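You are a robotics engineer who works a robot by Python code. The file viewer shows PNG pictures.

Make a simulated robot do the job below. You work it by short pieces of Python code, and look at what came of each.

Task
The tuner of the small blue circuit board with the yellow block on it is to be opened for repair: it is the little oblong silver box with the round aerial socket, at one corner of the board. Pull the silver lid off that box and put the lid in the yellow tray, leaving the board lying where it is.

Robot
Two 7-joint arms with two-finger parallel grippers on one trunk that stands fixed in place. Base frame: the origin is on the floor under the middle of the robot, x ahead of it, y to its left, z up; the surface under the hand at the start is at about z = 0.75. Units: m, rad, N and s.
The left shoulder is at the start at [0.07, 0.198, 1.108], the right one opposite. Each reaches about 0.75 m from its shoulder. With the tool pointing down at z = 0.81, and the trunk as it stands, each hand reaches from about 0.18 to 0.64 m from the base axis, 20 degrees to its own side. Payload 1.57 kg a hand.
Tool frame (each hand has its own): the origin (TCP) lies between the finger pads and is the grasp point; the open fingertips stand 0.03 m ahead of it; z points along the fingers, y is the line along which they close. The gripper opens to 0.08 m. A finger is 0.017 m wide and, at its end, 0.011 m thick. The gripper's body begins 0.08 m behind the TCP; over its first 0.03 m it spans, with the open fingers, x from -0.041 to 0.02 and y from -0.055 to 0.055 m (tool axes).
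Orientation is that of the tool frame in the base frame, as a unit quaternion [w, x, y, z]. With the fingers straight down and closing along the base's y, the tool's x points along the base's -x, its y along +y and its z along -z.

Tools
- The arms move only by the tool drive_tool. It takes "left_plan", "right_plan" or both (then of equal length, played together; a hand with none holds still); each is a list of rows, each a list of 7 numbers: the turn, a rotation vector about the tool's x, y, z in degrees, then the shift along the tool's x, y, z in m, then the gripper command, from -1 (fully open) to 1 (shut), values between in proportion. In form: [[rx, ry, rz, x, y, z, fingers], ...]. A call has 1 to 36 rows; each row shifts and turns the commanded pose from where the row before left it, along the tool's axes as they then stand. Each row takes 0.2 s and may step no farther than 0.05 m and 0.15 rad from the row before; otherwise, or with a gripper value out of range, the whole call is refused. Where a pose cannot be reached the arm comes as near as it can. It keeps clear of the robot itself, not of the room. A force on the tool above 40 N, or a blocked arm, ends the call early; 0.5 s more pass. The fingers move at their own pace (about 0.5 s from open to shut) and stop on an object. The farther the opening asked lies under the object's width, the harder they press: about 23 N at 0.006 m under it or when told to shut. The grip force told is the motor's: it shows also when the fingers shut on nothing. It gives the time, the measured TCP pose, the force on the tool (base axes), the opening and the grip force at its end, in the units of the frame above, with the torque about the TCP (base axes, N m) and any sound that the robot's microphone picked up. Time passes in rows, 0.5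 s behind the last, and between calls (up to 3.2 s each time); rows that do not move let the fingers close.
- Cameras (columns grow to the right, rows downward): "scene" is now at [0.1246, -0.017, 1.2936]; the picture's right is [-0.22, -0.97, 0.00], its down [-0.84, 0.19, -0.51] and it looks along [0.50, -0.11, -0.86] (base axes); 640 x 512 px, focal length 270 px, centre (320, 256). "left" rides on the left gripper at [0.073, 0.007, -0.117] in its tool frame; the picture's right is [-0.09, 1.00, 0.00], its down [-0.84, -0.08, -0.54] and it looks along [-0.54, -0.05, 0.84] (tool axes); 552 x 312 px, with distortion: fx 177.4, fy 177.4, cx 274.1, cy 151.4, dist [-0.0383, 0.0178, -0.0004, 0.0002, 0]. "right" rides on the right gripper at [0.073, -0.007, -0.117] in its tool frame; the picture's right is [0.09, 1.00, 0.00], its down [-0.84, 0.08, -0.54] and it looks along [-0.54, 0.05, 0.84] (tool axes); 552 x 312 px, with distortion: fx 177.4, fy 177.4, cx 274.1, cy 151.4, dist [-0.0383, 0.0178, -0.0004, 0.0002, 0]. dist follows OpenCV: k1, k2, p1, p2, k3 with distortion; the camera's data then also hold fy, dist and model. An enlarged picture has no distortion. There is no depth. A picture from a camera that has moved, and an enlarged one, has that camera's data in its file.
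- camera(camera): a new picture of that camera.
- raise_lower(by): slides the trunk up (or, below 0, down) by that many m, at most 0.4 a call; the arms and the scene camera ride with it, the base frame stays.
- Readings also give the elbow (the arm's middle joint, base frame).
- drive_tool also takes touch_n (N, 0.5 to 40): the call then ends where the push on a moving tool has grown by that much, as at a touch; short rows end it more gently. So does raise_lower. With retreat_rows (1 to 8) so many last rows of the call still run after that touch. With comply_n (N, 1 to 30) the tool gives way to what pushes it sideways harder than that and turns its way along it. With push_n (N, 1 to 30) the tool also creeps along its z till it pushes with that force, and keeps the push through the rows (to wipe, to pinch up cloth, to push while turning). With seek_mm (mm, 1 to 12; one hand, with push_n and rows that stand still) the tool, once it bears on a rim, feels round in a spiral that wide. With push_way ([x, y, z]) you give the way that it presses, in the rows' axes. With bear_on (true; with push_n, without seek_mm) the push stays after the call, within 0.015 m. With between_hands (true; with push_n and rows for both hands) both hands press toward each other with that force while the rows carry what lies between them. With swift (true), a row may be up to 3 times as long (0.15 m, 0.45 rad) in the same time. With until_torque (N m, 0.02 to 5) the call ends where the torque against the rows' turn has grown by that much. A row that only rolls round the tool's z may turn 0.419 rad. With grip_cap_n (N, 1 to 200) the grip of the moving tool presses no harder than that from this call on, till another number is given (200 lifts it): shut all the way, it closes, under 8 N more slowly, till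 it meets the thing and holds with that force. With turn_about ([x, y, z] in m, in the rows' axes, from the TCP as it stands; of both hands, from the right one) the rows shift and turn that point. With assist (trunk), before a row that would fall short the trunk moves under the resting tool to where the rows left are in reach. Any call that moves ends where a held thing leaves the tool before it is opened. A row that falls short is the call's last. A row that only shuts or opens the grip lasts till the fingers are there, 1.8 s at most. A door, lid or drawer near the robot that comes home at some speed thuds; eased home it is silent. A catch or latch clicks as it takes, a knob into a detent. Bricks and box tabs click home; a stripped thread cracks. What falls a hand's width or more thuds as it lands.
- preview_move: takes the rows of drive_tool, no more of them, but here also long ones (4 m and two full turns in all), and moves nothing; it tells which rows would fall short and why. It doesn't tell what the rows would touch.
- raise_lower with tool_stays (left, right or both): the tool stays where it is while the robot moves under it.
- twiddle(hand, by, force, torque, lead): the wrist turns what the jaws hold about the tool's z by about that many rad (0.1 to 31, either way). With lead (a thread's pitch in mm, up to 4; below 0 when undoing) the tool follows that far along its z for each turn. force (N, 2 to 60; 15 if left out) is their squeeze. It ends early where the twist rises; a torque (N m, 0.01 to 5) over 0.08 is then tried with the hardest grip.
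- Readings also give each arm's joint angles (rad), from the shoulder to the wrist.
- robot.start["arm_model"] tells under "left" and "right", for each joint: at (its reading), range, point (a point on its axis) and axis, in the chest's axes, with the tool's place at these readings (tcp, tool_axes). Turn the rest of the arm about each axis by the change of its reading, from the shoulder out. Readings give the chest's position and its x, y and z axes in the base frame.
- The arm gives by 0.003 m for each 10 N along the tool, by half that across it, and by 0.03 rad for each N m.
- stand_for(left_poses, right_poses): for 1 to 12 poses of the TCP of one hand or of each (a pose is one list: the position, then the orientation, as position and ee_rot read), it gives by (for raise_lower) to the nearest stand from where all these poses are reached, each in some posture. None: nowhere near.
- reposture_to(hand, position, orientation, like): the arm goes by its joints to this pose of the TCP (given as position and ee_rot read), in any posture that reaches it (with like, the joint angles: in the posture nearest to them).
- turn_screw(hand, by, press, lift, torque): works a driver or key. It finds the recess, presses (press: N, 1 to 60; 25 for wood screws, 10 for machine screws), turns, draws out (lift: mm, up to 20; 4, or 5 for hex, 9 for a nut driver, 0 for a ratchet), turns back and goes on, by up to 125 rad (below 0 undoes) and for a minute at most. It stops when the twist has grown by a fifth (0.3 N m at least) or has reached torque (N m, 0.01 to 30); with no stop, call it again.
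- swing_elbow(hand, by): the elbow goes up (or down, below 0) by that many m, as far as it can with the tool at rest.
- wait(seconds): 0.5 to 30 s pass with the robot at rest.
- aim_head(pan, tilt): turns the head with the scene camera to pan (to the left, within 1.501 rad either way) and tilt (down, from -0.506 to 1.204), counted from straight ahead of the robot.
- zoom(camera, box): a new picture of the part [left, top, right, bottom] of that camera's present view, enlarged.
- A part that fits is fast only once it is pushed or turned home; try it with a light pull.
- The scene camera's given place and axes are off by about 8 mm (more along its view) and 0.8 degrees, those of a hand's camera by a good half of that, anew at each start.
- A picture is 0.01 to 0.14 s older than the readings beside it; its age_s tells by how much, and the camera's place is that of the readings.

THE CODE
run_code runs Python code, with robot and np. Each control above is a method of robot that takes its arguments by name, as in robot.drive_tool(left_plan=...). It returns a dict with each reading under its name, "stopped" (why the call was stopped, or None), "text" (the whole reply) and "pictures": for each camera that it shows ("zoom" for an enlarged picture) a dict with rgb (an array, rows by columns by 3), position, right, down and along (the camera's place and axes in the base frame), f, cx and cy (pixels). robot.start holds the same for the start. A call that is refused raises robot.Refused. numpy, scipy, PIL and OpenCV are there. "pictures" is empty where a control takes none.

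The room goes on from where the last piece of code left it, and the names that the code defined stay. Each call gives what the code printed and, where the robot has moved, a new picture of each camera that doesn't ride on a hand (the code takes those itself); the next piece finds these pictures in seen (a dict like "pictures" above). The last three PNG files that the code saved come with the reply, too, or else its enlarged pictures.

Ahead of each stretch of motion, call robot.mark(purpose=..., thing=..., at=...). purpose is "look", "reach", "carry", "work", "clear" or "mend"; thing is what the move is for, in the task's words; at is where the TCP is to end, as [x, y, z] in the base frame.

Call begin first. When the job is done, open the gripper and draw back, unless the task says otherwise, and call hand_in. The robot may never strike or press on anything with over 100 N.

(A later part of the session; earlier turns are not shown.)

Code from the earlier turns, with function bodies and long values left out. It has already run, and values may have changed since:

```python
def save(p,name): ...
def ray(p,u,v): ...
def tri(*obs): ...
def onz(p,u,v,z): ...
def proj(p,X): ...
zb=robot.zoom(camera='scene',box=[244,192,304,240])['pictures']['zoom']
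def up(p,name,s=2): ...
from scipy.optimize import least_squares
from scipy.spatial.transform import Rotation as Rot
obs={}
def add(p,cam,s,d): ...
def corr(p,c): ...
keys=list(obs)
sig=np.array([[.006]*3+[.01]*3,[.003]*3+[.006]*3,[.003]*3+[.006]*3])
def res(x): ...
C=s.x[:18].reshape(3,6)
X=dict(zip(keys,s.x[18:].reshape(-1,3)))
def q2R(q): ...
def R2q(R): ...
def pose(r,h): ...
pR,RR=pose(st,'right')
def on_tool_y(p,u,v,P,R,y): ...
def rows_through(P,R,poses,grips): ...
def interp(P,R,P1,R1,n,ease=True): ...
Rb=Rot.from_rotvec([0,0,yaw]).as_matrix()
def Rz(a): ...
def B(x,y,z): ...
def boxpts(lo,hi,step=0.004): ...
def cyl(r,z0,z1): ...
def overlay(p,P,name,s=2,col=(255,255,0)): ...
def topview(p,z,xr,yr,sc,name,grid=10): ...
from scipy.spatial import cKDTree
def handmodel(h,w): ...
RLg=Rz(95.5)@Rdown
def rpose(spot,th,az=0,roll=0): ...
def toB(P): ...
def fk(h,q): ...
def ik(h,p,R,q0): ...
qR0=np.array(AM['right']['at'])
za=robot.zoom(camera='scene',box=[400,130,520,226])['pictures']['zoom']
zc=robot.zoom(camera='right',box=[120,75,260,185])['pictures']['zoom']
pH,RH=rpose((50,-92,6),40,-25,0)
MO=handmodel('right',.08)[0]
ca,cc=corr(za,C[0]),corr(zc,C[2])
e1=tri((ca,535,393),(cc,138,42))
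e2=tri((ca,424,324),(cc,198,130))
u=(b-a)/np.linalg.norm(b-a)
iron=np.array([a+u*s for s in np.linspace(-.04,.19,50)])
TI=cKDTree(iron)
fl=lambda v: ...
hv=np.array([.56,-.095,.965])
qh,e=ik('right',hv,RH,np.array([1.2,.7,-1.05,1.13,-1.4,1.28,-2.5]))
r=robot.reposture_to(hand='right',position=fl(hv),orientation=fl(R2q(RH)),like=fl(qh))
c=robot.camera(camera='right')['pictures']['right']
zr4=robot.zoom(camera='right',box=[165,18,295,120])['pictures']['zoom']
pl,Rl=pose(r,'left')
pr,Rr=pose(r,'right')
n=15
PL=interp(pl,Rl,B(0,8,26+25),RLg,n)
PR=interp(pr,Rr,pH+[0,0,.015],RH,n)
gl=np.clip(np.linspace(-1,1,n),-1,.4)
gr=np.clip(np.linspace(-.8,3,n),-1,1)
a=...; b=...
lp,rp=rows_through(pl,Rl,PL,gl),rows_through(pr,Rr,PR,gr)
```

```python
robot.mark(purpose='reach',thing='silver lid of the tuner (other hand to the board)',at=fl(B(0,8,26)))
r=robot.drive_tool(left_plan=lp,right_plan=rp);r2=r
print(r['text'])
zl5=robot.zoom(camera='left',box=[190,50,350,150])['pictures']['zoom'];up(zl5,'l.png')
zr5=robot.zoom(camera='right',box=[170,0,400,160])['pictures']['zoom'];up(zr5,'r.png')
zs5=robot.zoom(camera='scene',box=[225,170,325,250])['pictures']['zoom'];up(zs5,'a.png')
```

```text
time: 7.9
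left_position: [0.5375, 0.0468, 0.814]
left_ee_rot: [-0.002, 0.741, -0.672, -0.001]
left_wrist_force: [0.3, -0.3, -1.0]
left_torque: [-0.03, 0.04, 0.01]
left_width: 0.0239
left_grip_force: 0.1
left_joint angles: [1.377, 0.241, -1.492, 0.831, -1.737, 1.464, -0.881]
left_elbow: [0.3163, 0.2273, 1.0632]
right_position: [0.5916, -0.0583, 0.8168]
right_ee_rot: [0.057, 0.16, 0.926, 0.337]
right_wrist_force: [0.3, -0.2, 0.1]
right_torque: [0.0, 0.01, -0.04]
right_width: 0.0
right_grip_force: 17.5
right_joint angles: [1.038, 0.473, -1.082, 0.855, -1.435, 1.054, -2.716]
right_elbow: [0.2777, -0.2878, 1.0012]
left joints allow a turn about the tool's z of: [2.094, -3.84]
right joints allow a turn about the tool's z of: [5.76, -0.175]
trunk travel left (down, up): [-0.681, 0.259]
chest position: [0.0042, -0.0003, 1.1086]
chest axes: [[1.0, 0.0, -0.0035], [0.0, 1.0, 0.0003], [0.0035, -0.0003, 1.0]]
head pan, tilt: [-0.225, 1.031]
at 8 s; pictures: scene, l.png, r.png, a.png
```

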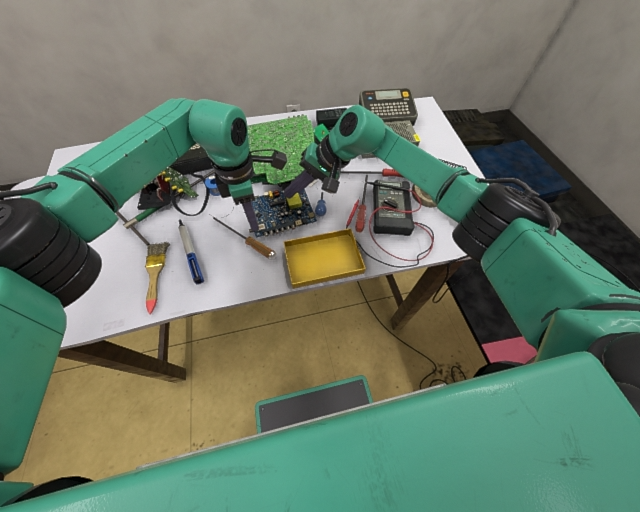

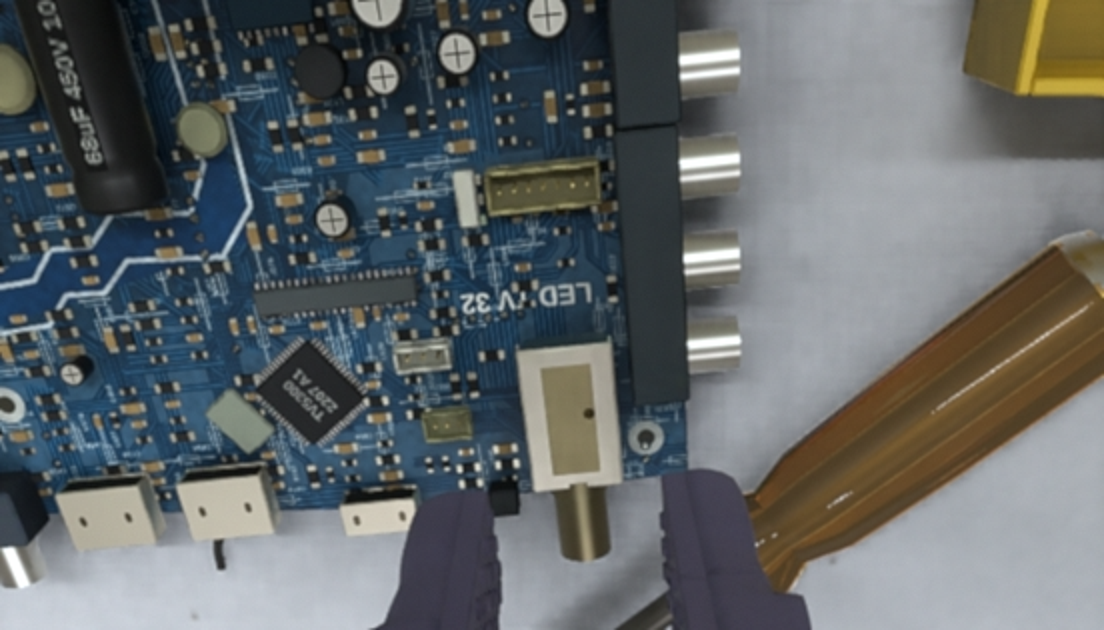

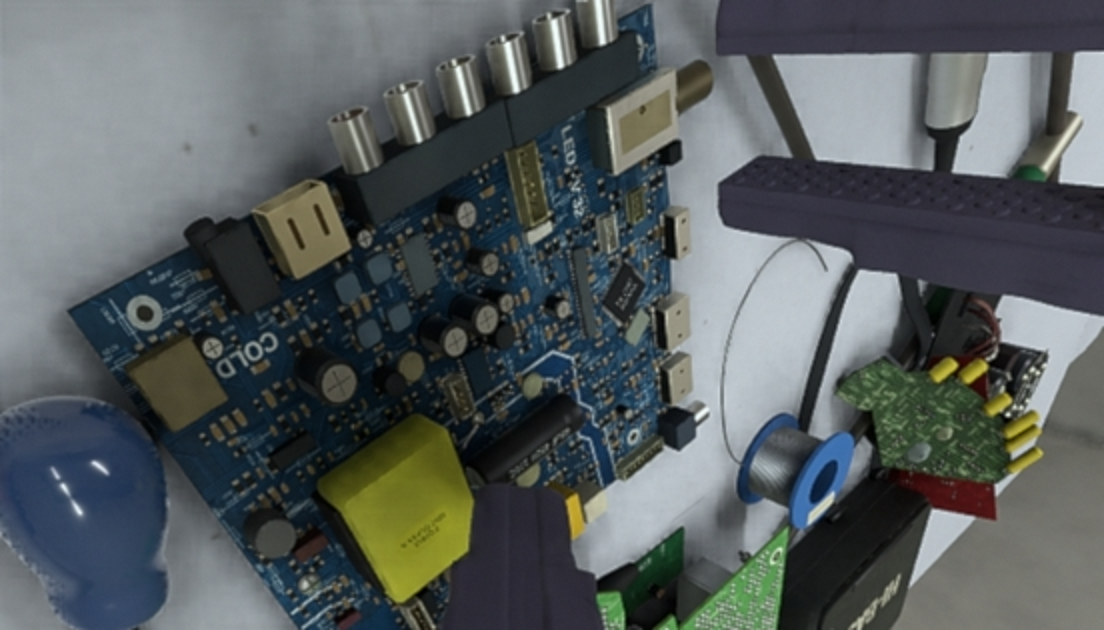

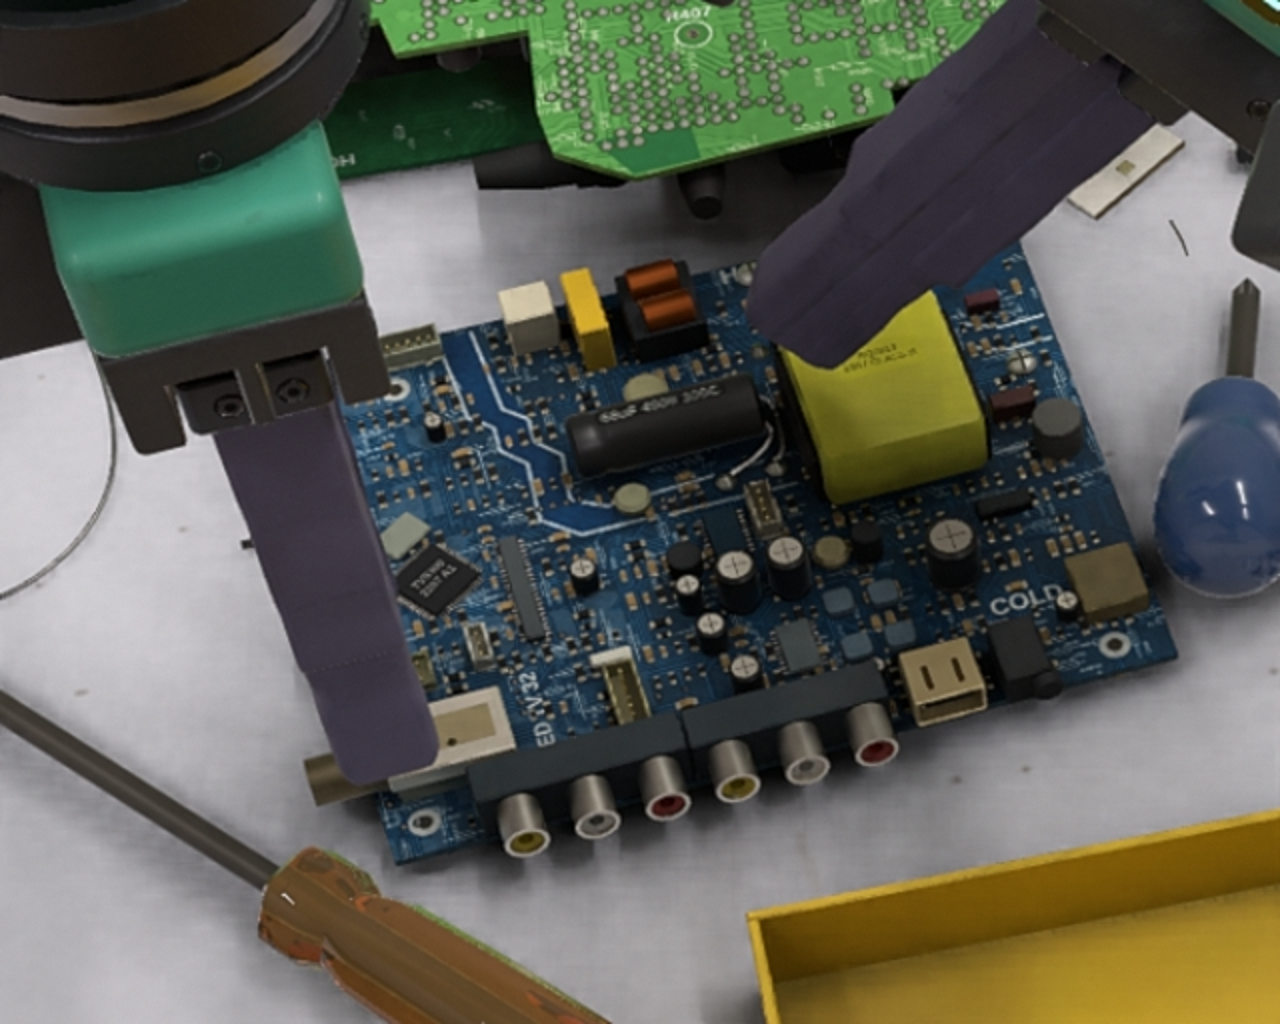

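```python
zl6=robot.zoom(camera='left',box=[236,93,312,136])['pictures']['zoom'];up(zl6,'l.png')
zr6=robot.zoom(camera='right',box=[270,0,366,54])['pictures']['zoom'];up(zr6,'r.png')
zr7=robot.zoom(camera='right',box=[280,10,332,39])['pictures']['zoom'];up(zr7,'a.png')
zl7=robot.zoom(camera='left',box=[150,0,400,200])['pictures']['zoom']
```

```text
at 8 s; pictures: l.png, r.png, a.png
```

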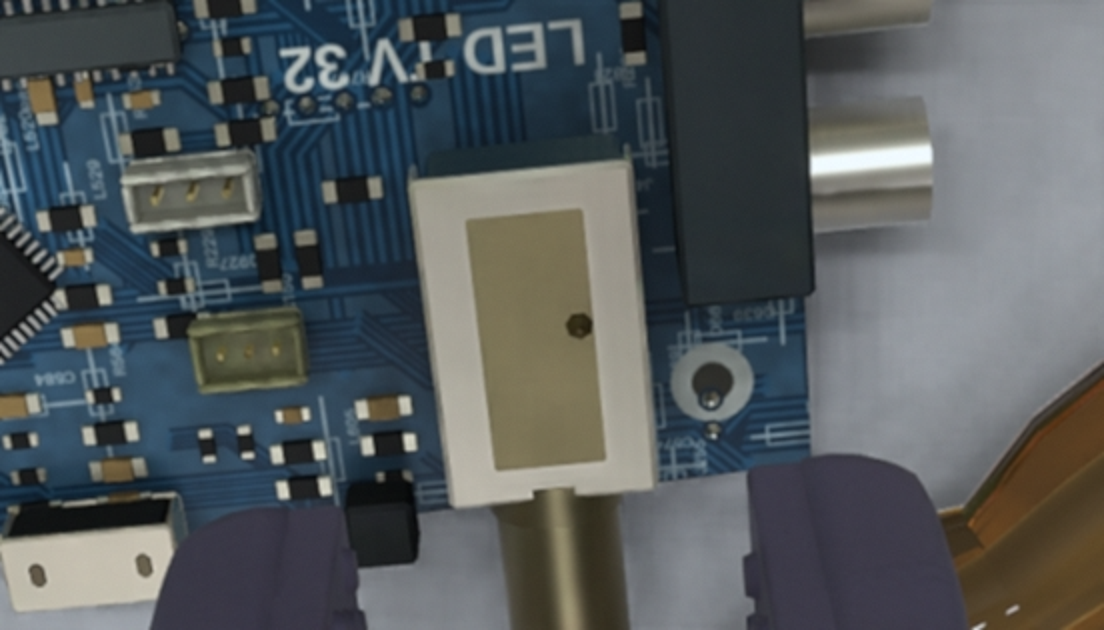

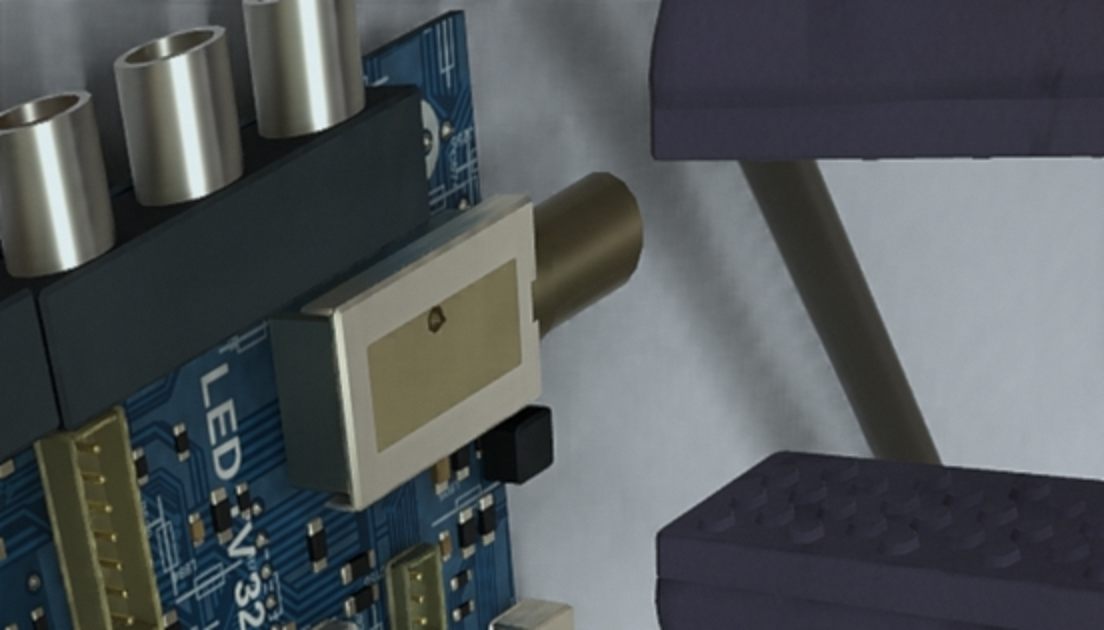

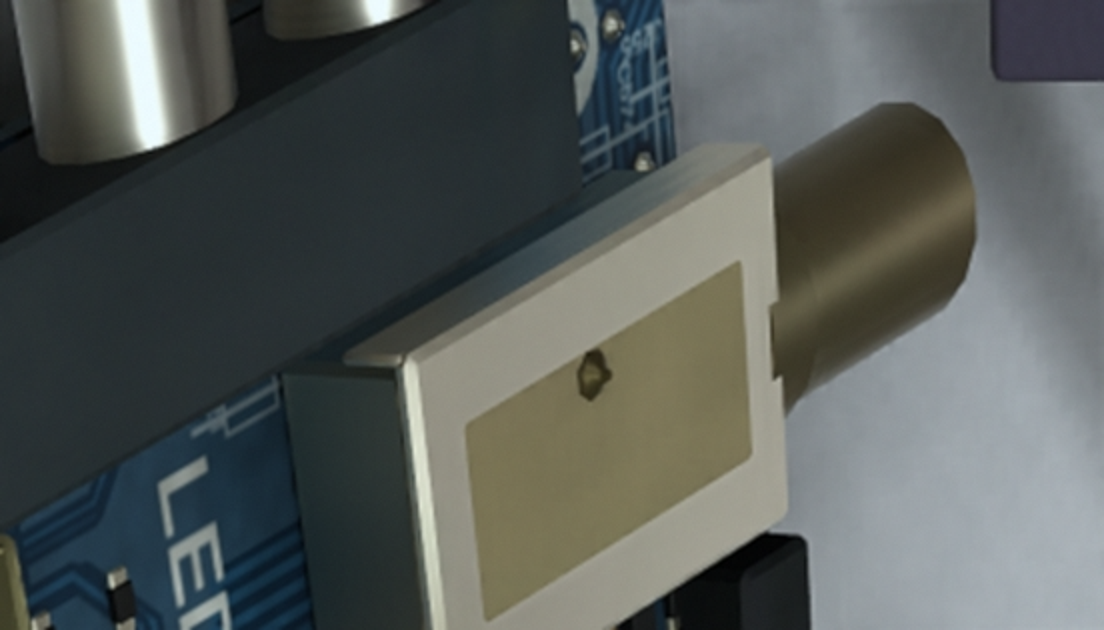

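```python
add(zl6,4,2,dict(FR=(411,180),NR=(632,158),NL=(655,489),FL=(450,508),hole=(579,325),lFR=(467,220),lNR=(582,209),lNL=(606,460),lFL=(496,470),mNL=(712,382),rFL=(688,304),rNL=(814,294),con1=(249,354),con2=(189,198),blk=(418,562),fF=(340,507),fN=(748,468)))
add(zr6,5,2,dict(NR=(338,309),NL=(532,199),FL=(541,394),FR=(359,509),hole=(436,318),lNR=(368,346),lNL=(516,258),lFL=(521,363),lFR=(379,453),rNL=(420,87),rFL=(429,222),rMN=(39,291),rMF=(63,430),bNL=(464,11),fF=(658,533),fN=(653,158),blk=(550,408)))
add(zl5,4,2,dict(c1=(331,218),c2=(73,372),chip=(311,392),disc=(201,129),k3=(457,52),k4=(547,15),k5=(383,75),rMF=(616,128),rMN=(678,124),h1=(357,520),h2=(402,516)))
add(zr5,5,2,dict(mNR=(143,313),bNR=(68,310),cb=(338,383),k1=(486,318),k2=(455,341),k3=(490,263),k4=(465,214),k5=(506,302),c1=(563,307),chip=(624,295),disc=(532,383),mFL=(633,437),uFL=(350,250),uFR=(297,279),uNR=(272,213),uNL=(328,187),yNL=(447,432),yNR=(345,499),yFR=(400,604)))
add(zr4,3,2,dict(hole=(717,135),mNR=(277,305),bNR=(220,301),bNL=(724,42),mNL=(713,82),mFL=(772,456),chip=(736,305),cb=(439,369),k1=(577,320),k2=(547,339),k3=(579,271),k4=(550,228),k5=(600,308),c1=(662,315),disc=(640,390),yNL=(541,422),yNR=(447,475),yFR=(507,588),yFL=(594,534)))
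add(zs5,6,2,dict(hole=(452,741),mNL=(423,822),mNR=(1114,644),bNL=(395,863),bNR=(1178,656),cb=(952,537),k1=(735,566),k2=(785,551),k3=(711,624),k4=(744,667),k5=(687,585),c1=(582,569),disc=(632,497),chip=(436,580),FR=(497,686),NR=(516,745),rFL=(466,767),rNL=(476,801)))
add(zb,0,2,dict(yNR=(1231,222),yNL=(967,290),yFL=(888,72),yFR=(1140,11)))
mount={0:0,1:1,2:2,3:2,4:1,5:2,6:0}
def mcorr(p,m,g=np.zeros(6)):
    A=np.array([p['right'],p['down'],p['along']]).T
    return corr(p,np.r_[A@m[:3],A@m[3:]]+g)
def bundle():
    global keys
    keys=[k for k in obs if len(obs[k])>1];ng=len(mount)
    X0=np.array([tri(*[(p,u,v) for p,c,u,v in obs[k]])[0] for k in keys])
    pics={}
    for i,k in enumerate(keys):
        for p,c,u,v in obs[k]: pics.setdefault(id(p),[p,c,[],[]]);pics[id(p)][2].append(i);pics[id(p)][3].append((u,v))
    def res(x):
        M=x[:18].reshape(3,6);G=x[18:18+6*ng].reshape(-1,6);P=x[18+6*ng:].reshape(-1,3)
        r=[(M/sig).ravel(),(G/np.array([.0005]*3+[.002]*3)).ravel()]
        for p,c,ii,uv in pics.values():
            r.append(((proj(mcorr(p,M[mount[c]],G[c]),P[ii]).T-np.array(uv))/p['f']/0.0008).ravel())
        return np.concatenate(r)
    s=least_squares(res,np.r_[np.zeros(18+6*ng),X0.ravel()],x_scale=0.001,loss='soft_l1',f_scale=2)
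    print('rms',np.sqrt(np.mean(s.fun[18+6*ng:]**2)))
    return s.x[:18].reshape(3,6),s.x[18:18+6*ng].reshape(-1,6),dict(zip(keys,s.x[18+6*ng:].reshape(-1,3)))
M,G,X=bundle();print(M);print(G)
L0=np.mean([X[k] for k in('FL','FR','NR','NL')],0);L0[2]=np.mean([X[k][2] for k in('lFL','lFR','lNR','lNL')]);print(L0)
for a,b in(('bNL','bNR'),('FL','FR'),('NL','NR'),('lFL','lFR'),('lNL','lNR')):
    e=X[a]-X[b];print(a,b,np.degrees(np.arctan2(-e[0],e[1])),np.linalg.norm(e))
for k in keys:print(k,toB(X[k]))
pl,Rl=pose(r2,'left');print('tcp',toB(pl))
for k in('fF','fN'):print(k,Rl.T@(X[k]-pl))
c6=mcorr(zr6,M[2],G[5])
def on_bx(p,u,v,x):
    o,d=ray(p,u,v);o=Rb.T@(o-L0)*1000;d=Rb.T@d;return o+d*(x-o[0])/d[0]
def on_by(p,u,v,y):
    o,d=ray(p,u,v);o=Rb.T@(o-L0)*1000;d=Rb.T@d;return o+d*(y-o[1])/d[1]
print('skirt',on_by(c6,302/2,311/2,-11.9),on_by(c6,327/2,506/2,-11.9),'body',on_by(c6,270/2,320/2,-11.7))
print('finger back',toB(onz(c6,778/2,451/2,X['fF'][2])))
```

```text
rms 0.7850985456574228
[[-0.0046  0.0043  0.0092 -0.0019  0.0025  0.004 ]
 [-0.0002 -0.0014 -0.0012  0.0052  0.002   0.0073]
 [-0.0042 -0.0011 -0.0015 -0.0083  0.0012 -0.0102]]
[[-0.      0.     -0.      0.0001  0.     -0.0002]
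 [-0.      0.     -0.0003  0.0012  0.0005  0.    ]
 [ 0.0001 -0.0001  0.0001 -0.0004  0.0005  0.0009]
 [ 0.0003 -0.0001  0.0003 -0.0001 -0.0011 -0.0007]
 [ 0.     -0.      0.0003  0.     -0.0005 -0.0005]
 [-0.0004  0.0003 -0.0004 -0.0001  0.0002 -0.0002]
 [ 0.     -0.     -0.     -0.0001  0.     -0.    ]]
[0.5383 0.0394 0.7623]
bNL bNR 5.2503052040896945 0.15292643921992607
FL FR 5.252687990730094 0.024050841957049793
NL NR 4.728280335867107 0.02409158918563157
lFL lFR 5.489785252676206 0.018526158422437083
lNL lNR 5.537162577482096 0.01836974923574454
FL [ 7.4 12.1 -0.3]
FR [  7.3 -12.   -0.1]
NR [ -7.5 -12.1   0. ]
NL [-7.2 12.  -0.3]
hole [-3. -1.  0.]
mNL [-12.1   8.   -9.4]
mFL [95.2 -8.6 -9.2]
bNL [-19.2  15.2  -9.6]
chip [43.3 -5.9 -8.4]
c1 [ 32.4 -33.7  -3.4]
c2 [ 79.5 -14.2  -4.6]
cb [  12.2 -102.5    2.7]
rFL [-10.4  -2.2   1.4]
rNL [-19.1  -2.1   1.4]
rMF [-10.5 -42.6   1.4]
rMN [-19.2 -42.2   1.4]
rFR [-10.7 -80.8   1.2]
rNR [-18.9 -80.9   0.7]
uFL [ -7.7 -86.   -2.5]
uFR [ -8.  -99.1  -2.4]
uNR [-20.4 -98.5  -1.6]
uNL [-19.7 -85.6  -2.2]
disc [ 49.3 -47.2  -6.5]
h1 [39.  15.8 -3.2]
h2 [31.  15.8 -3.2]
k1 [ 19.3 -61.4   1.8]
k2 [ 19.7 -71.6   1.9]
k3 [ 10.4 -53.7  -2.3]
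k4 [ -2.4 -57.   -2. ]
k5 [ 21.1 -51.9  -2.4]
con1 [21.1  1.5 -6.4]
con2 [ 23.1 -10.7  -5.3]
mNR [ -13.8 -127.1   -9.4]
bNR [ -19.9 -137.7   -9.4]
lFR [ 3.9 -9.2  0.2]
lNR [-3.9 -9.1 -0. ]
lNL [-3.9  9.3 -0. ]
lFL [ 3.9  9.4 -0.1]
blk [10.9 18.2 -4.7]
fF [12.7  1.7 20.5]
fN [-13.2   1.7  20.3]
yNL [ 35.4 -84.7   7.5]
yNR [  33.2 -115.4    9.1]
yFR [  70.9 -116.1    8.4]
yFL [ 73.4 -84.4   5.8]
tcp [-0.1  7.5 51.7]
fF [ 0.006  -0.0127  0.0312]
fN [0.0059 0.0131 0.0314]
skirt [ -7.2808 -11.9     -4.1779] [  7.4262 -11.9     -4.0124] body [ -6.4239 -11.7     -8.2972]
finger back [12.6 17.7 20.5]
at 8 s; pictures: none, as the robot has not moved
```

```python
pr,Rr=pose(r2,'right')
robot.mark(purpose='reach',thing='blue circuit board (yellow block)',at=fl(pH))
d=Rr.T@np.array([0,0,-0.0035])
r=robot.drive_tool(right_plan=[[0,0,0,*fl(d),1]]*7,touch_n=2.5);r3=r
def show(r,hs=('left','right')):
    print('stopped:',r['stopped'],'t',r['time'],[ (k,r[k]) for k in r if 'sound' in k])
    for h in hs: print(h,r[h+'_position'],toB(r[h+'_position']),r[h+'_ee_rot'],'F',r[h+'_wrist_force'],'T',r[h+'_torque'],'w',r[h+'_width'],r[h+'_grip_force'])
show(r)
zs6=robot.zoom(camera='scene',box=[225,170,325,250])['pictures']['zoom'];up(zs6,'a.png',1.5)
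zr8=robot.zoom(camera='right',box=[170,0,400,160])['pictures']['zoom'];up(zr8,'r.png')
```

```text
stopped: stopped in row 6 (right hand): the force on the tool changed by as much as was asked; the commanded pose now lies on the row's line, as far along as the tool got t 9.6 []
left [0.5375, 0.0467, 0.8139] [-0.1  7.4 51.6] [-0.001, 0.741, -0.672, -0.002] F [0.1, -0.7, -0.7] T [-0.01, 0.01, -0.05] w 0.0239 0.0
right [0.593, -0.0569, 0.8036] [  45.2 -101.1   41.3] [0.057, 0.16, 0.926, 0.337] F [0.8, 0.1, 1.0] T [0.0, -0.01, 0.0] w 0.0 17.9
at 10 s; pictures: scene, a.png, r.png
```

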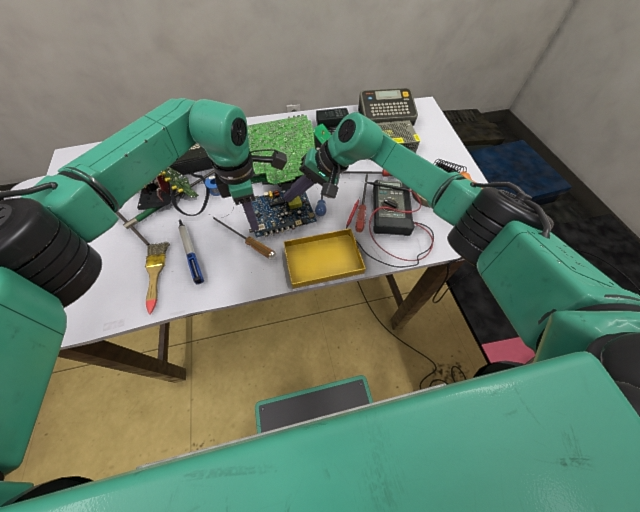

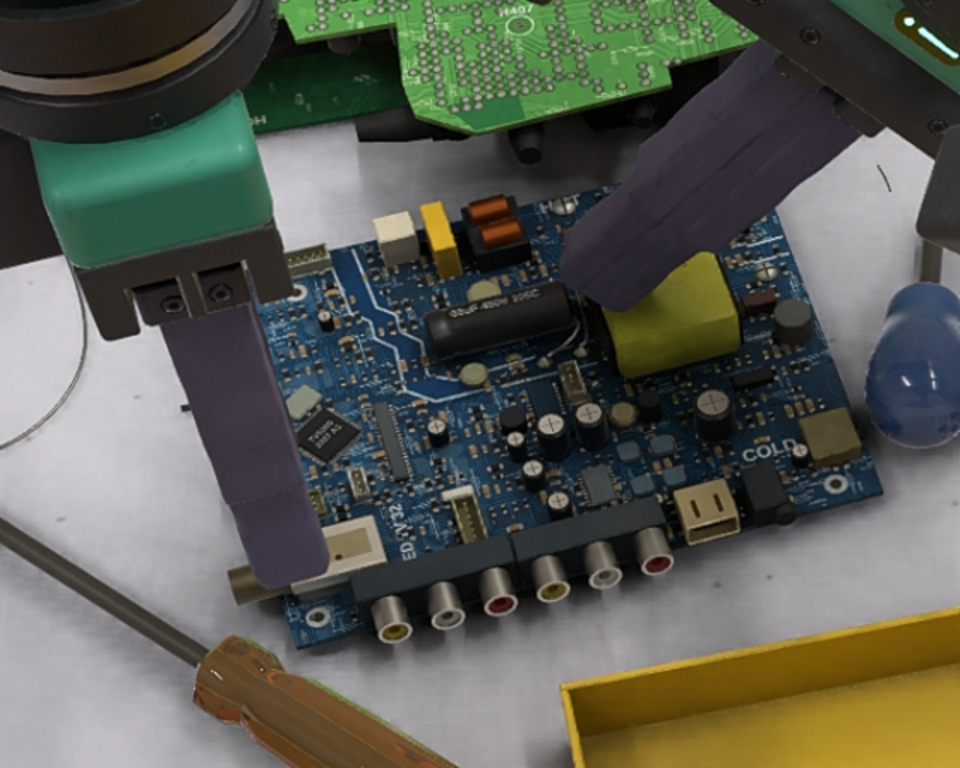

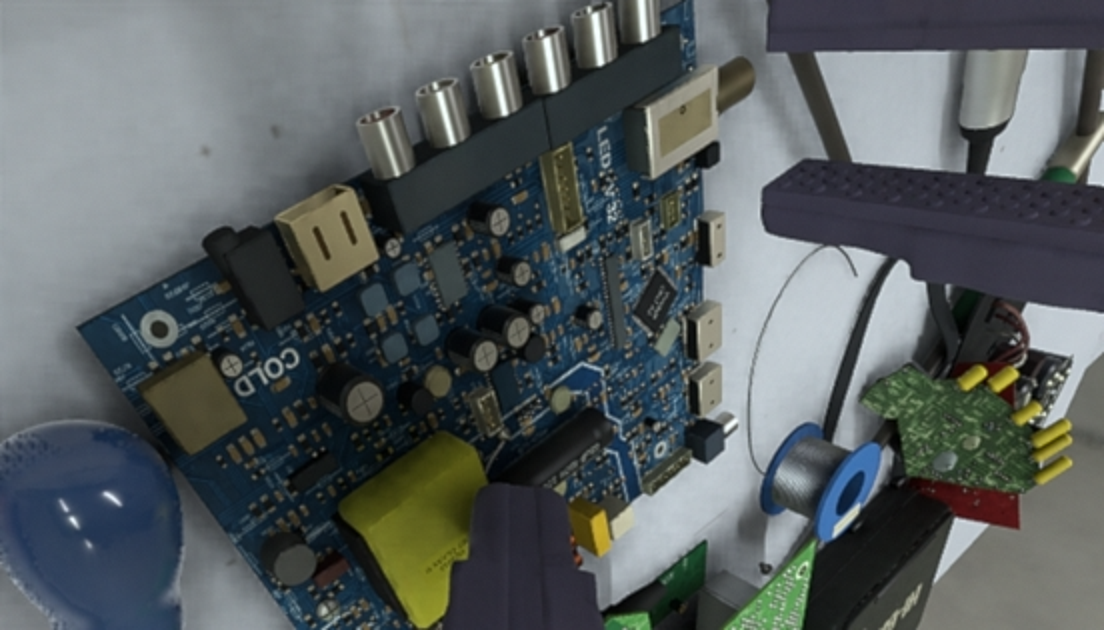

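```python
zl8=robot.zoom(camera='left',box=[130,0,330,112])['pictures']['zoom'];up(zl8,'l.png')
zs7=robot.zoom(camera='scene',box=[275,186,310,214])['pictures']['zoom'];up(zs7,'a.png',1.2)
```

```text
at 10 s; pictures: l.png, a.png
```

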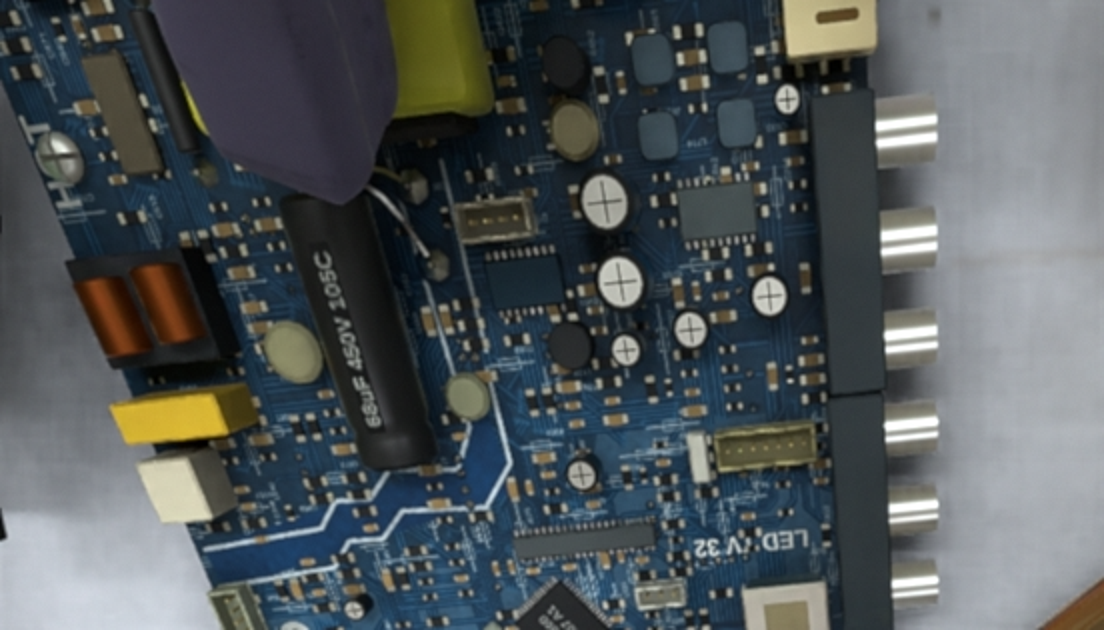

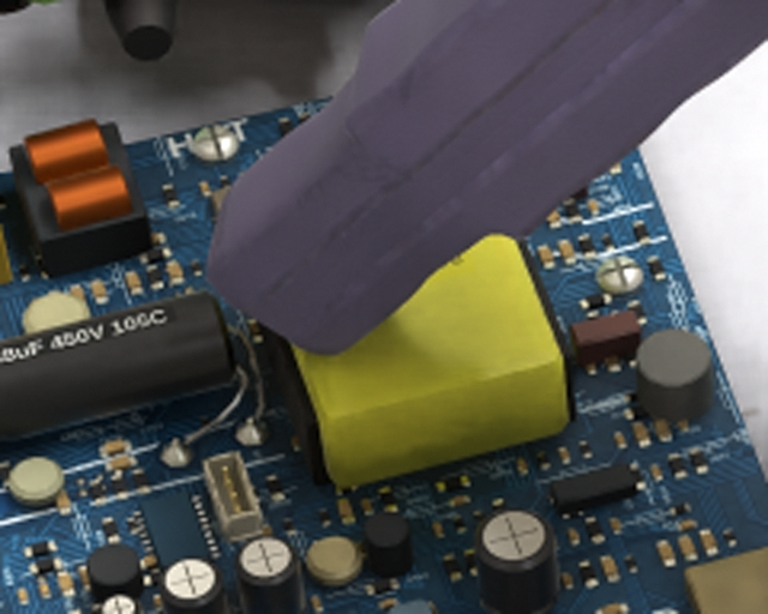

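```python
pr,Rr=pose(r3,'right')
robot.mark(purpose='work',thing='blue circuit board (hold it down)',at=fl(pr))
hz=Rr[:,2].copy();hz[2]=0;hz/=np.linalg.norm(hz)
way=Rr.T@(np.array([0,0,-1.])*np.cos(np.radians(8))+hz*np.sin(np.radians(8)))
r=robot.drive_tool(right_plan=[[0,0,0,0,0,0,1]]*4,push_n=18,push_way=fl(way),bear_on=True);r4=r
show(r);print(r['text'][:300])
zl9=robot.zoom(camera='left',box=[236,93,312,136])['pictures']['zoom'];up(zl9,'l.png')
zs8=robot.zoom(camera='scene',box=[225,170,325,250])['pictures']['zoom'];up(zs8,'a.png',1.5)
zr9=robot.zoom(camera='right',box=[280,0,376,54])['pictures']['zoom'];up(zr9,'r.png')
```

```text
stopped: None t 10.7 []
left [0.5345, 0.0485, 0.8169] [-2.9  9.5 54.6] [-0.003, 0.741, -0.672, -0.001] F [0.6, -0.9, 0.5] T [0.0, 0.06, 0.0] w 0.0239 0.1
right [0.5928, -0.0572, 0.8032] [  45.  -101.3   40.9] [0.06, 0.16, 0.924, 0.343] F [-3.6, -3.4, 18.2] T [0.1, 0.04, 0.04] w 0.0 18.3
time: 10.7
left_position: [0.5345, 0.0485, 0.8169]
left_ee_rot: [-0.003, 0.741, -0.672, -0.001]
left_wrist_force: [0.6, -0.9, 0.5]
left_mean force: [-0.03, -0.06, 0.11]
left_torque: [0.0, 0.06, 0.0]
left_width: 0.0239
left_grip_force: 0.1
left_joint angles: [1.375, 0.234, -1.492, 0.817, -1.737, 1.46
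at 11 s; pictures: scene, l.png, a.png, r.png
```

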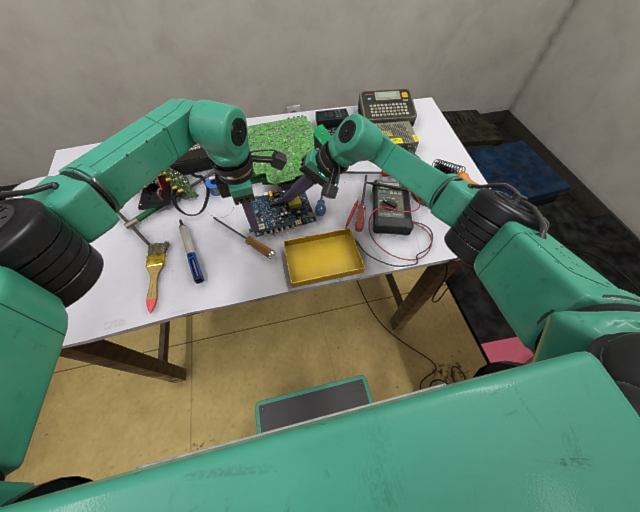

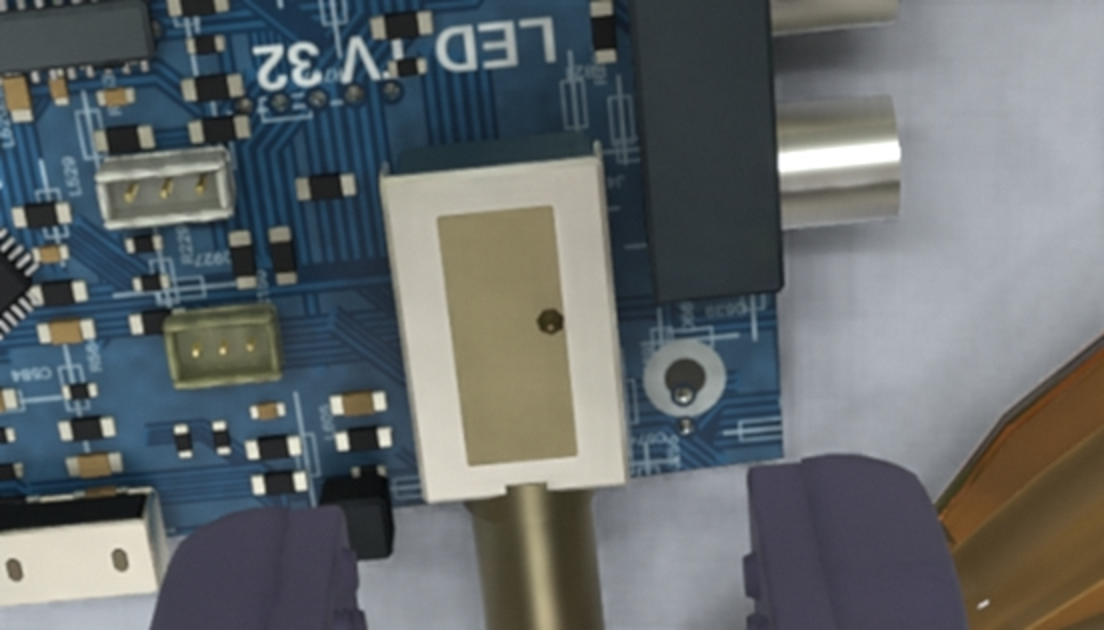

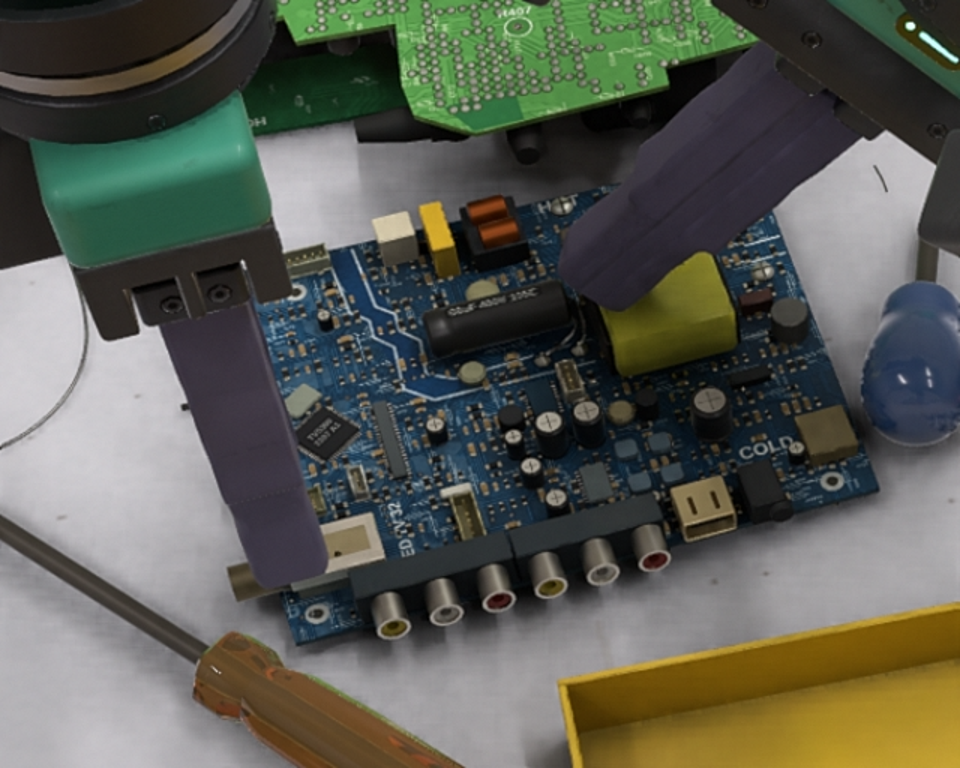

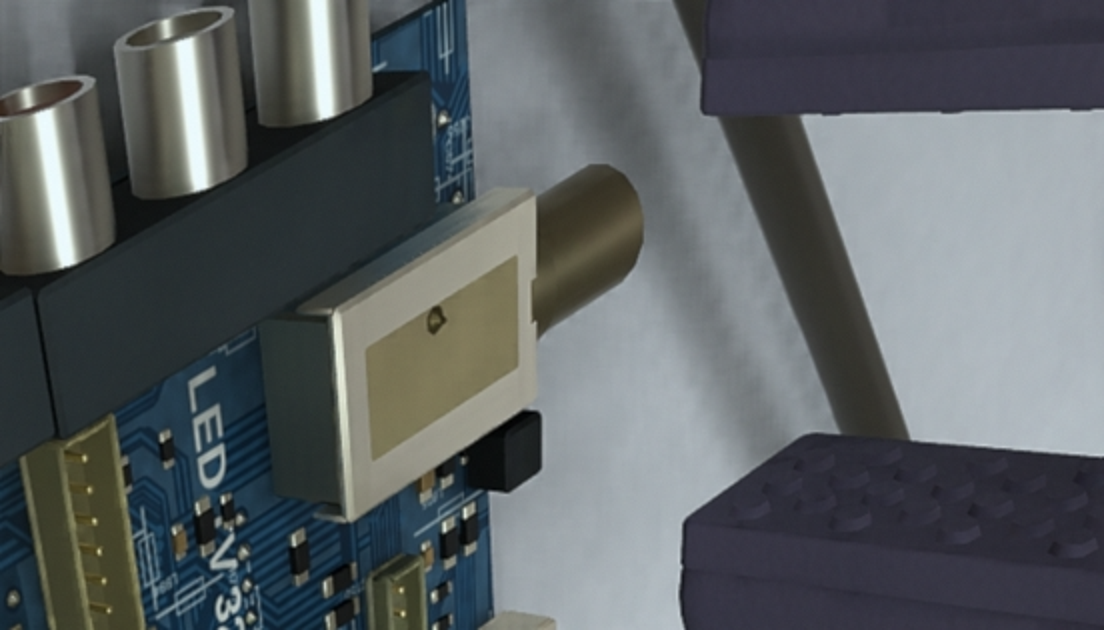

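```python
def pnp(p,m,pts,s=2):
    P=np.array([X[k] for k in pts]);uv=np.array(list(pts.values()))/s
    f=lambda g:np.r_[g/np.array([.001]*3+[.002]*3),((proj(mcorr(p,M[m],g),P).T-uv)/p['f']/.0006).ravel()]
    o=least_squares(f,np.zeros(6),x_scale=.001);print('pnp',o.x,np.abs(o.fun[6:]).max().round(2));return mcorr(p,M[m],o.x)
cl=pnp(zl9,1,dict(FR=(384,178),NR=(602,155),NL=(627,483),FL=(425,502),hole=(550,321),lFR=(438,217),lNR=(553,206),lNL=(577,455),lFL=(469,465),mNL=(685,378),rFL=(657,301),rNL=(783,290)))
cr=pnp(zr9,2,dict(NR=(336,307),NL=(535,190),FL=(536,398),FR=(348,521),hole=(436,319),lNR=(365,347),lNL=(517,253),lFL=(518,366),lFR=(372,462),rNL=(429,72),rFL=(434,214),rMN=(35,289),rMF=(55,440)))
fF=tri((cl,170,253.5),(cr,685/2,522/2));fN=tri((cl,374,234),(cr,702/2,114/2))
print(toB(fF[0]),fF[1],toB(fN[0]),fN[1])
mid=(toB(fF[0])+toB(fN[0]))/2
dv=np.array([0,0.0,4.0])-mid;print(dv)
assert np.abs(dv[:2]).max()<6 and -22<dv[2]<-15
pl,Rl=pose(r4,'left')
robot.mark(purpose='reach',thing='silver lid of the tuner',at=fl(pl+Rb@(dv-[0,0,8])/1000))
d=Rl.T@Rb@dv/1000
r=robot.drive_tool(left_plan=[[0,0,0,*fl(d*f),0.4] for f in(.25,.3,.27,.18)],touch_n=4);r5=r
show(r)
zl10=robot.zoom(camera='left',box=[236,93,312,136])['pictures']['zoom'];up(zl10,'l.png')
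zr10=robot.zoom(camera='right',box=[280,0,376,54])['pictures']['zoom'];up(zr10,'r.png')
```

```text
pnp [-0.0003  0.0008 -0.0009  0.      0.      0.0002] 1.35
pnp [ 0.001   0.0001 -0.0009 -0.0003 -0.0011 -0.0003] 2.25
[10.7  1.8 21.7] [np.float64(0.0), np.float64(0.0)] [-15.1   1.7  21.6] [np.float64(0.0), np.float64(0.0)]
[  2.2   -1.75 -17.65]
stopped: None t 12.4 []
left [0.5392, 0.0488, 0.7987] [ 1.8  9.3 36.4] [-0.003, 0.741, -0.672, -0.001] F [0.7, -0.4, 0.4] T [0.02, -0.01, -0.01] w 0.0239 0.0
right [0.5928, -0.0572, 0.8033] [  45.  -101.3   41. ] [0.06, 0.16, 0.924, 0.342] F [-3.5, -1.7, 16.5] T [0.09, 0.04, 0.01] w 0.0 17.8
at 12 s; pictures: scene, l.png, r.png
```

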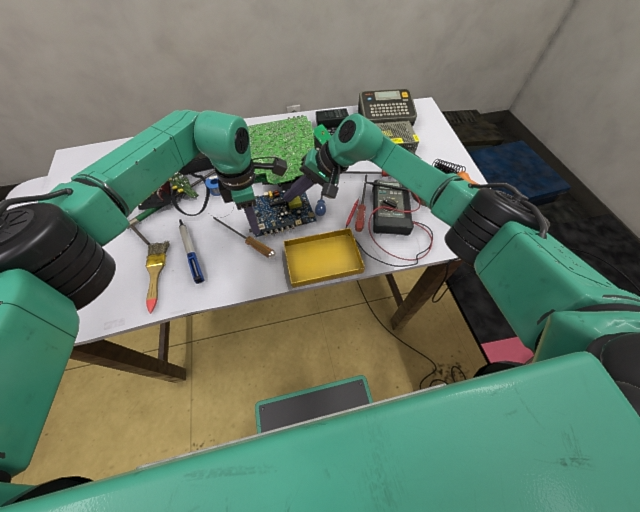

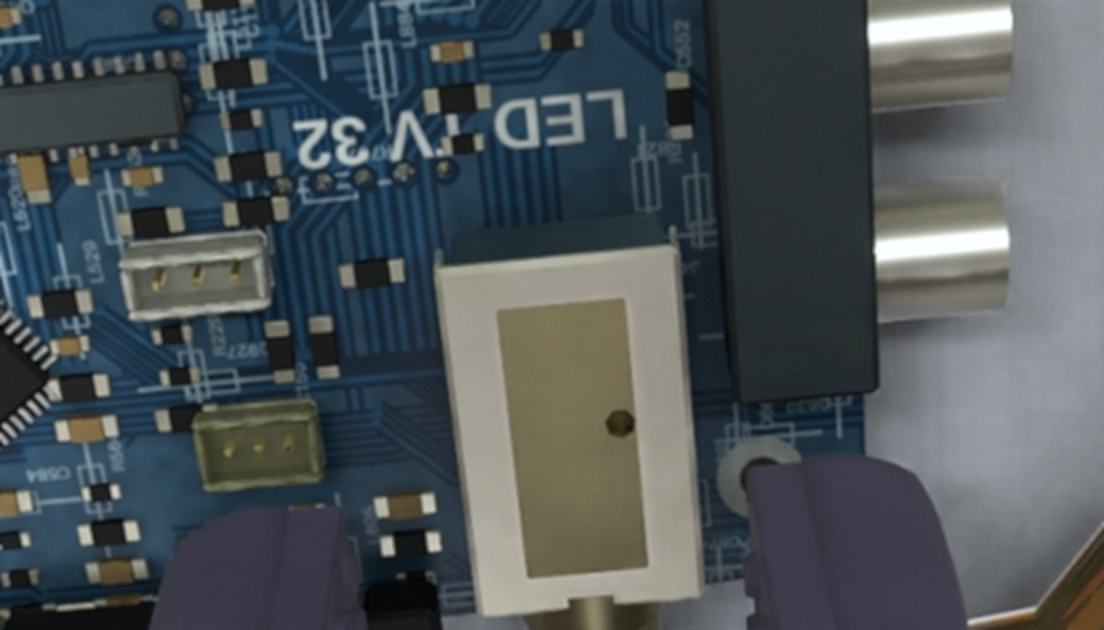

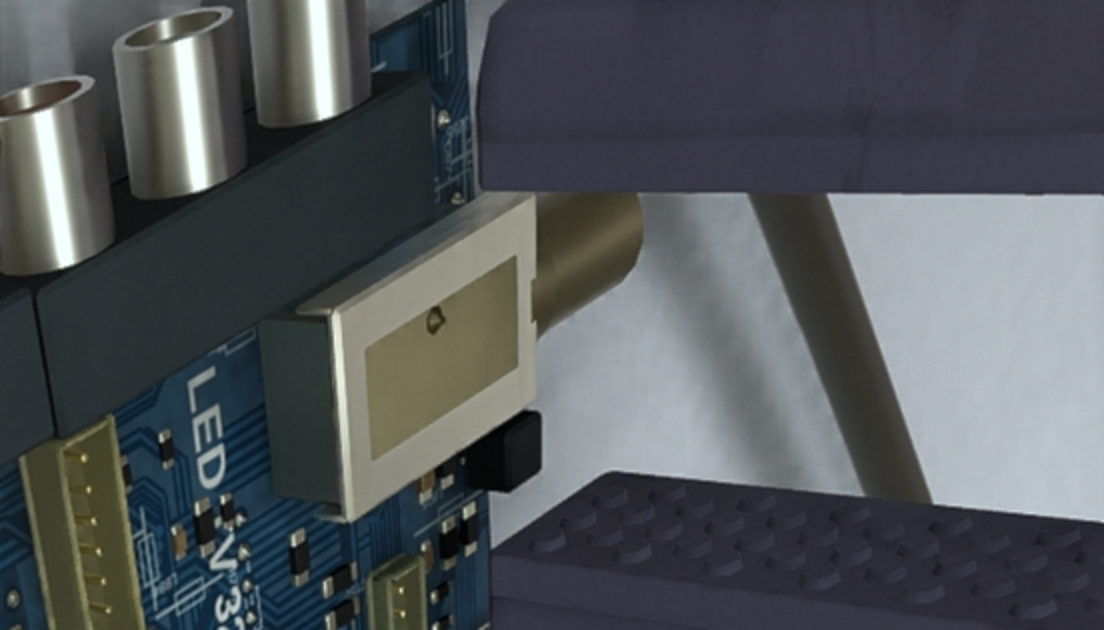

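```python
cl=pnp(zl10,1,dict(FR=(436,266),NR=(678,243),NL=(704,596),FL=(478,616),hole=(620,423),lFR=(498,311),lNR=(624,298),lNL=(649,566),lFL=(528,577),rFL=(740,402),rNL=(878,390)))
cr=pnp(zr10,2,dict(NR=(336,307),FL=(536,398),FR=(348,521),hole=(435,320),lNR=(365,347),lNL=(517,254),lFL=(518,366),lFR=(372,462),rNL=(428,72),rFL=(434,214),rMN=(34,289),rMF=(54,440)))
fF=tri((cl,170,253.5),(cr,493/2,556/2));fN=tri((cl,374,234),(cr,481/2,189/2))
print(toB(fF[0]),fF[1],toB(fN[0]),fN[1])
mid=(toB(fF[0])+toB(fN[0]))/2;print(mid)
print(r5['text'])
```

```text
pnp [-0.      0.     -0.0019 -0.0004 -0.0004 -0.0006] 2.23
pnp [ 0.0011  0.0001 -0.0009 -0.0008 -0.0009  0.0003] 2.49
[15.1  1.6  3.3] [np.float64(0.1), np.float64(0.1)] [-10.7   1.8   2.6] [np.float64(0.0), np.float64(0.0)]
[2.2  1.7  2.95]
time: 12.4
left_position: [0.5392, 0.0488, 0.7987]
left_ee_rot: [-0.003, 0.741, -0.672, -0.001]
left_wrist_force: [0.7, -0.4, 0.4]
left_torque: [0.02, -0.01, -0.01]
left_width: 0.0239
left_grip_force: 0.0
left_joint angles: [1.346, 0.202, -1.499, 0.747, -1.744, 1.426, -0.923]
left_elbow: [0.3126, 0.2198, 1.0561]
right_position: [0.5928, -0.0572, 0.8033]
right_ee_rot: [0.06, 0.16, 0.924, 0.342]
right_wrist_force: [-3.5, -1.7, 16.5]
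right_still pressing with: 18
right_torque: [0.09, 0.04, 0.01]
right_width: 0.0
right_grip_force: 17.8
right_joint angles: [1.018, 0.435, -1.075, 0.782, -1.417, 1.033, -2.779]
right_elbow: [0.2768, -0.2816, 0.9934]
left joints allow a turn about the tool's z of: [2.094, -3.84]
trunk travel left (down, up): [-0.681, 0.259]
chest position: [-0.0005, -0.0009, 1.1085]
chest axes: [[1.0, 0.0, 0.0003], [0.0, 1.0, 0.0007], [-0.0003, -0.0007, 1.0]]
head pan, tilt: [-0.225, 1.031]
at 12 s; pictures: none, as the robot has not moved
```

```python
pl,Rl=pose(r5,'left')
T=lambda v:fl(Rl.T@Rb@np.array(v)/1000)
r=robot.drive_tool(left_plan=[[0,0,0,*T([-1.4,-0.8,-2.2]),0.4],[0,0,0,*T([-0.8,-0.4,-2.6]),0.4],[0,0,0,*T([0,0,-1.9]),0.4]],touch_n=3);r6=r
show(r)
zl11=robot.zoom(camera='left',box=[236,100,312,143])['pictures']['zoom'];up(zl11,'l.png')
zr11=robot.zoom(camera='right',box=[280,0,376,54])['pictures']['zoom'];up(zr11,'r.png')
zs11=robot.zoom(camera='scene',box=[238,214,278,246])['pictures']['zoom'];up(zs11,'a.png',1.2)
```

```text
stopped: None t 13.3 []
left [0.5377, 0.0459, 0.7915] [ 0.   6.6 29.2] [-0.003, 0.741, -0.672, -0.001] F [0.7, 0.1, 0.6] T [-0.01, 0.01, -0.02] w 0.0239 0.2
right [0.5928, -0.0572, 0.8033] [  45.  -101.3   41. ] [0.06, 0.16, 0.924, 0.342] F [-2.5, -3.0, 16.5] T [0.09, 0.06, 0.02] w 0.0 18.0
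at 13 s; pictures: scene, l.png, r.png, a.png
```

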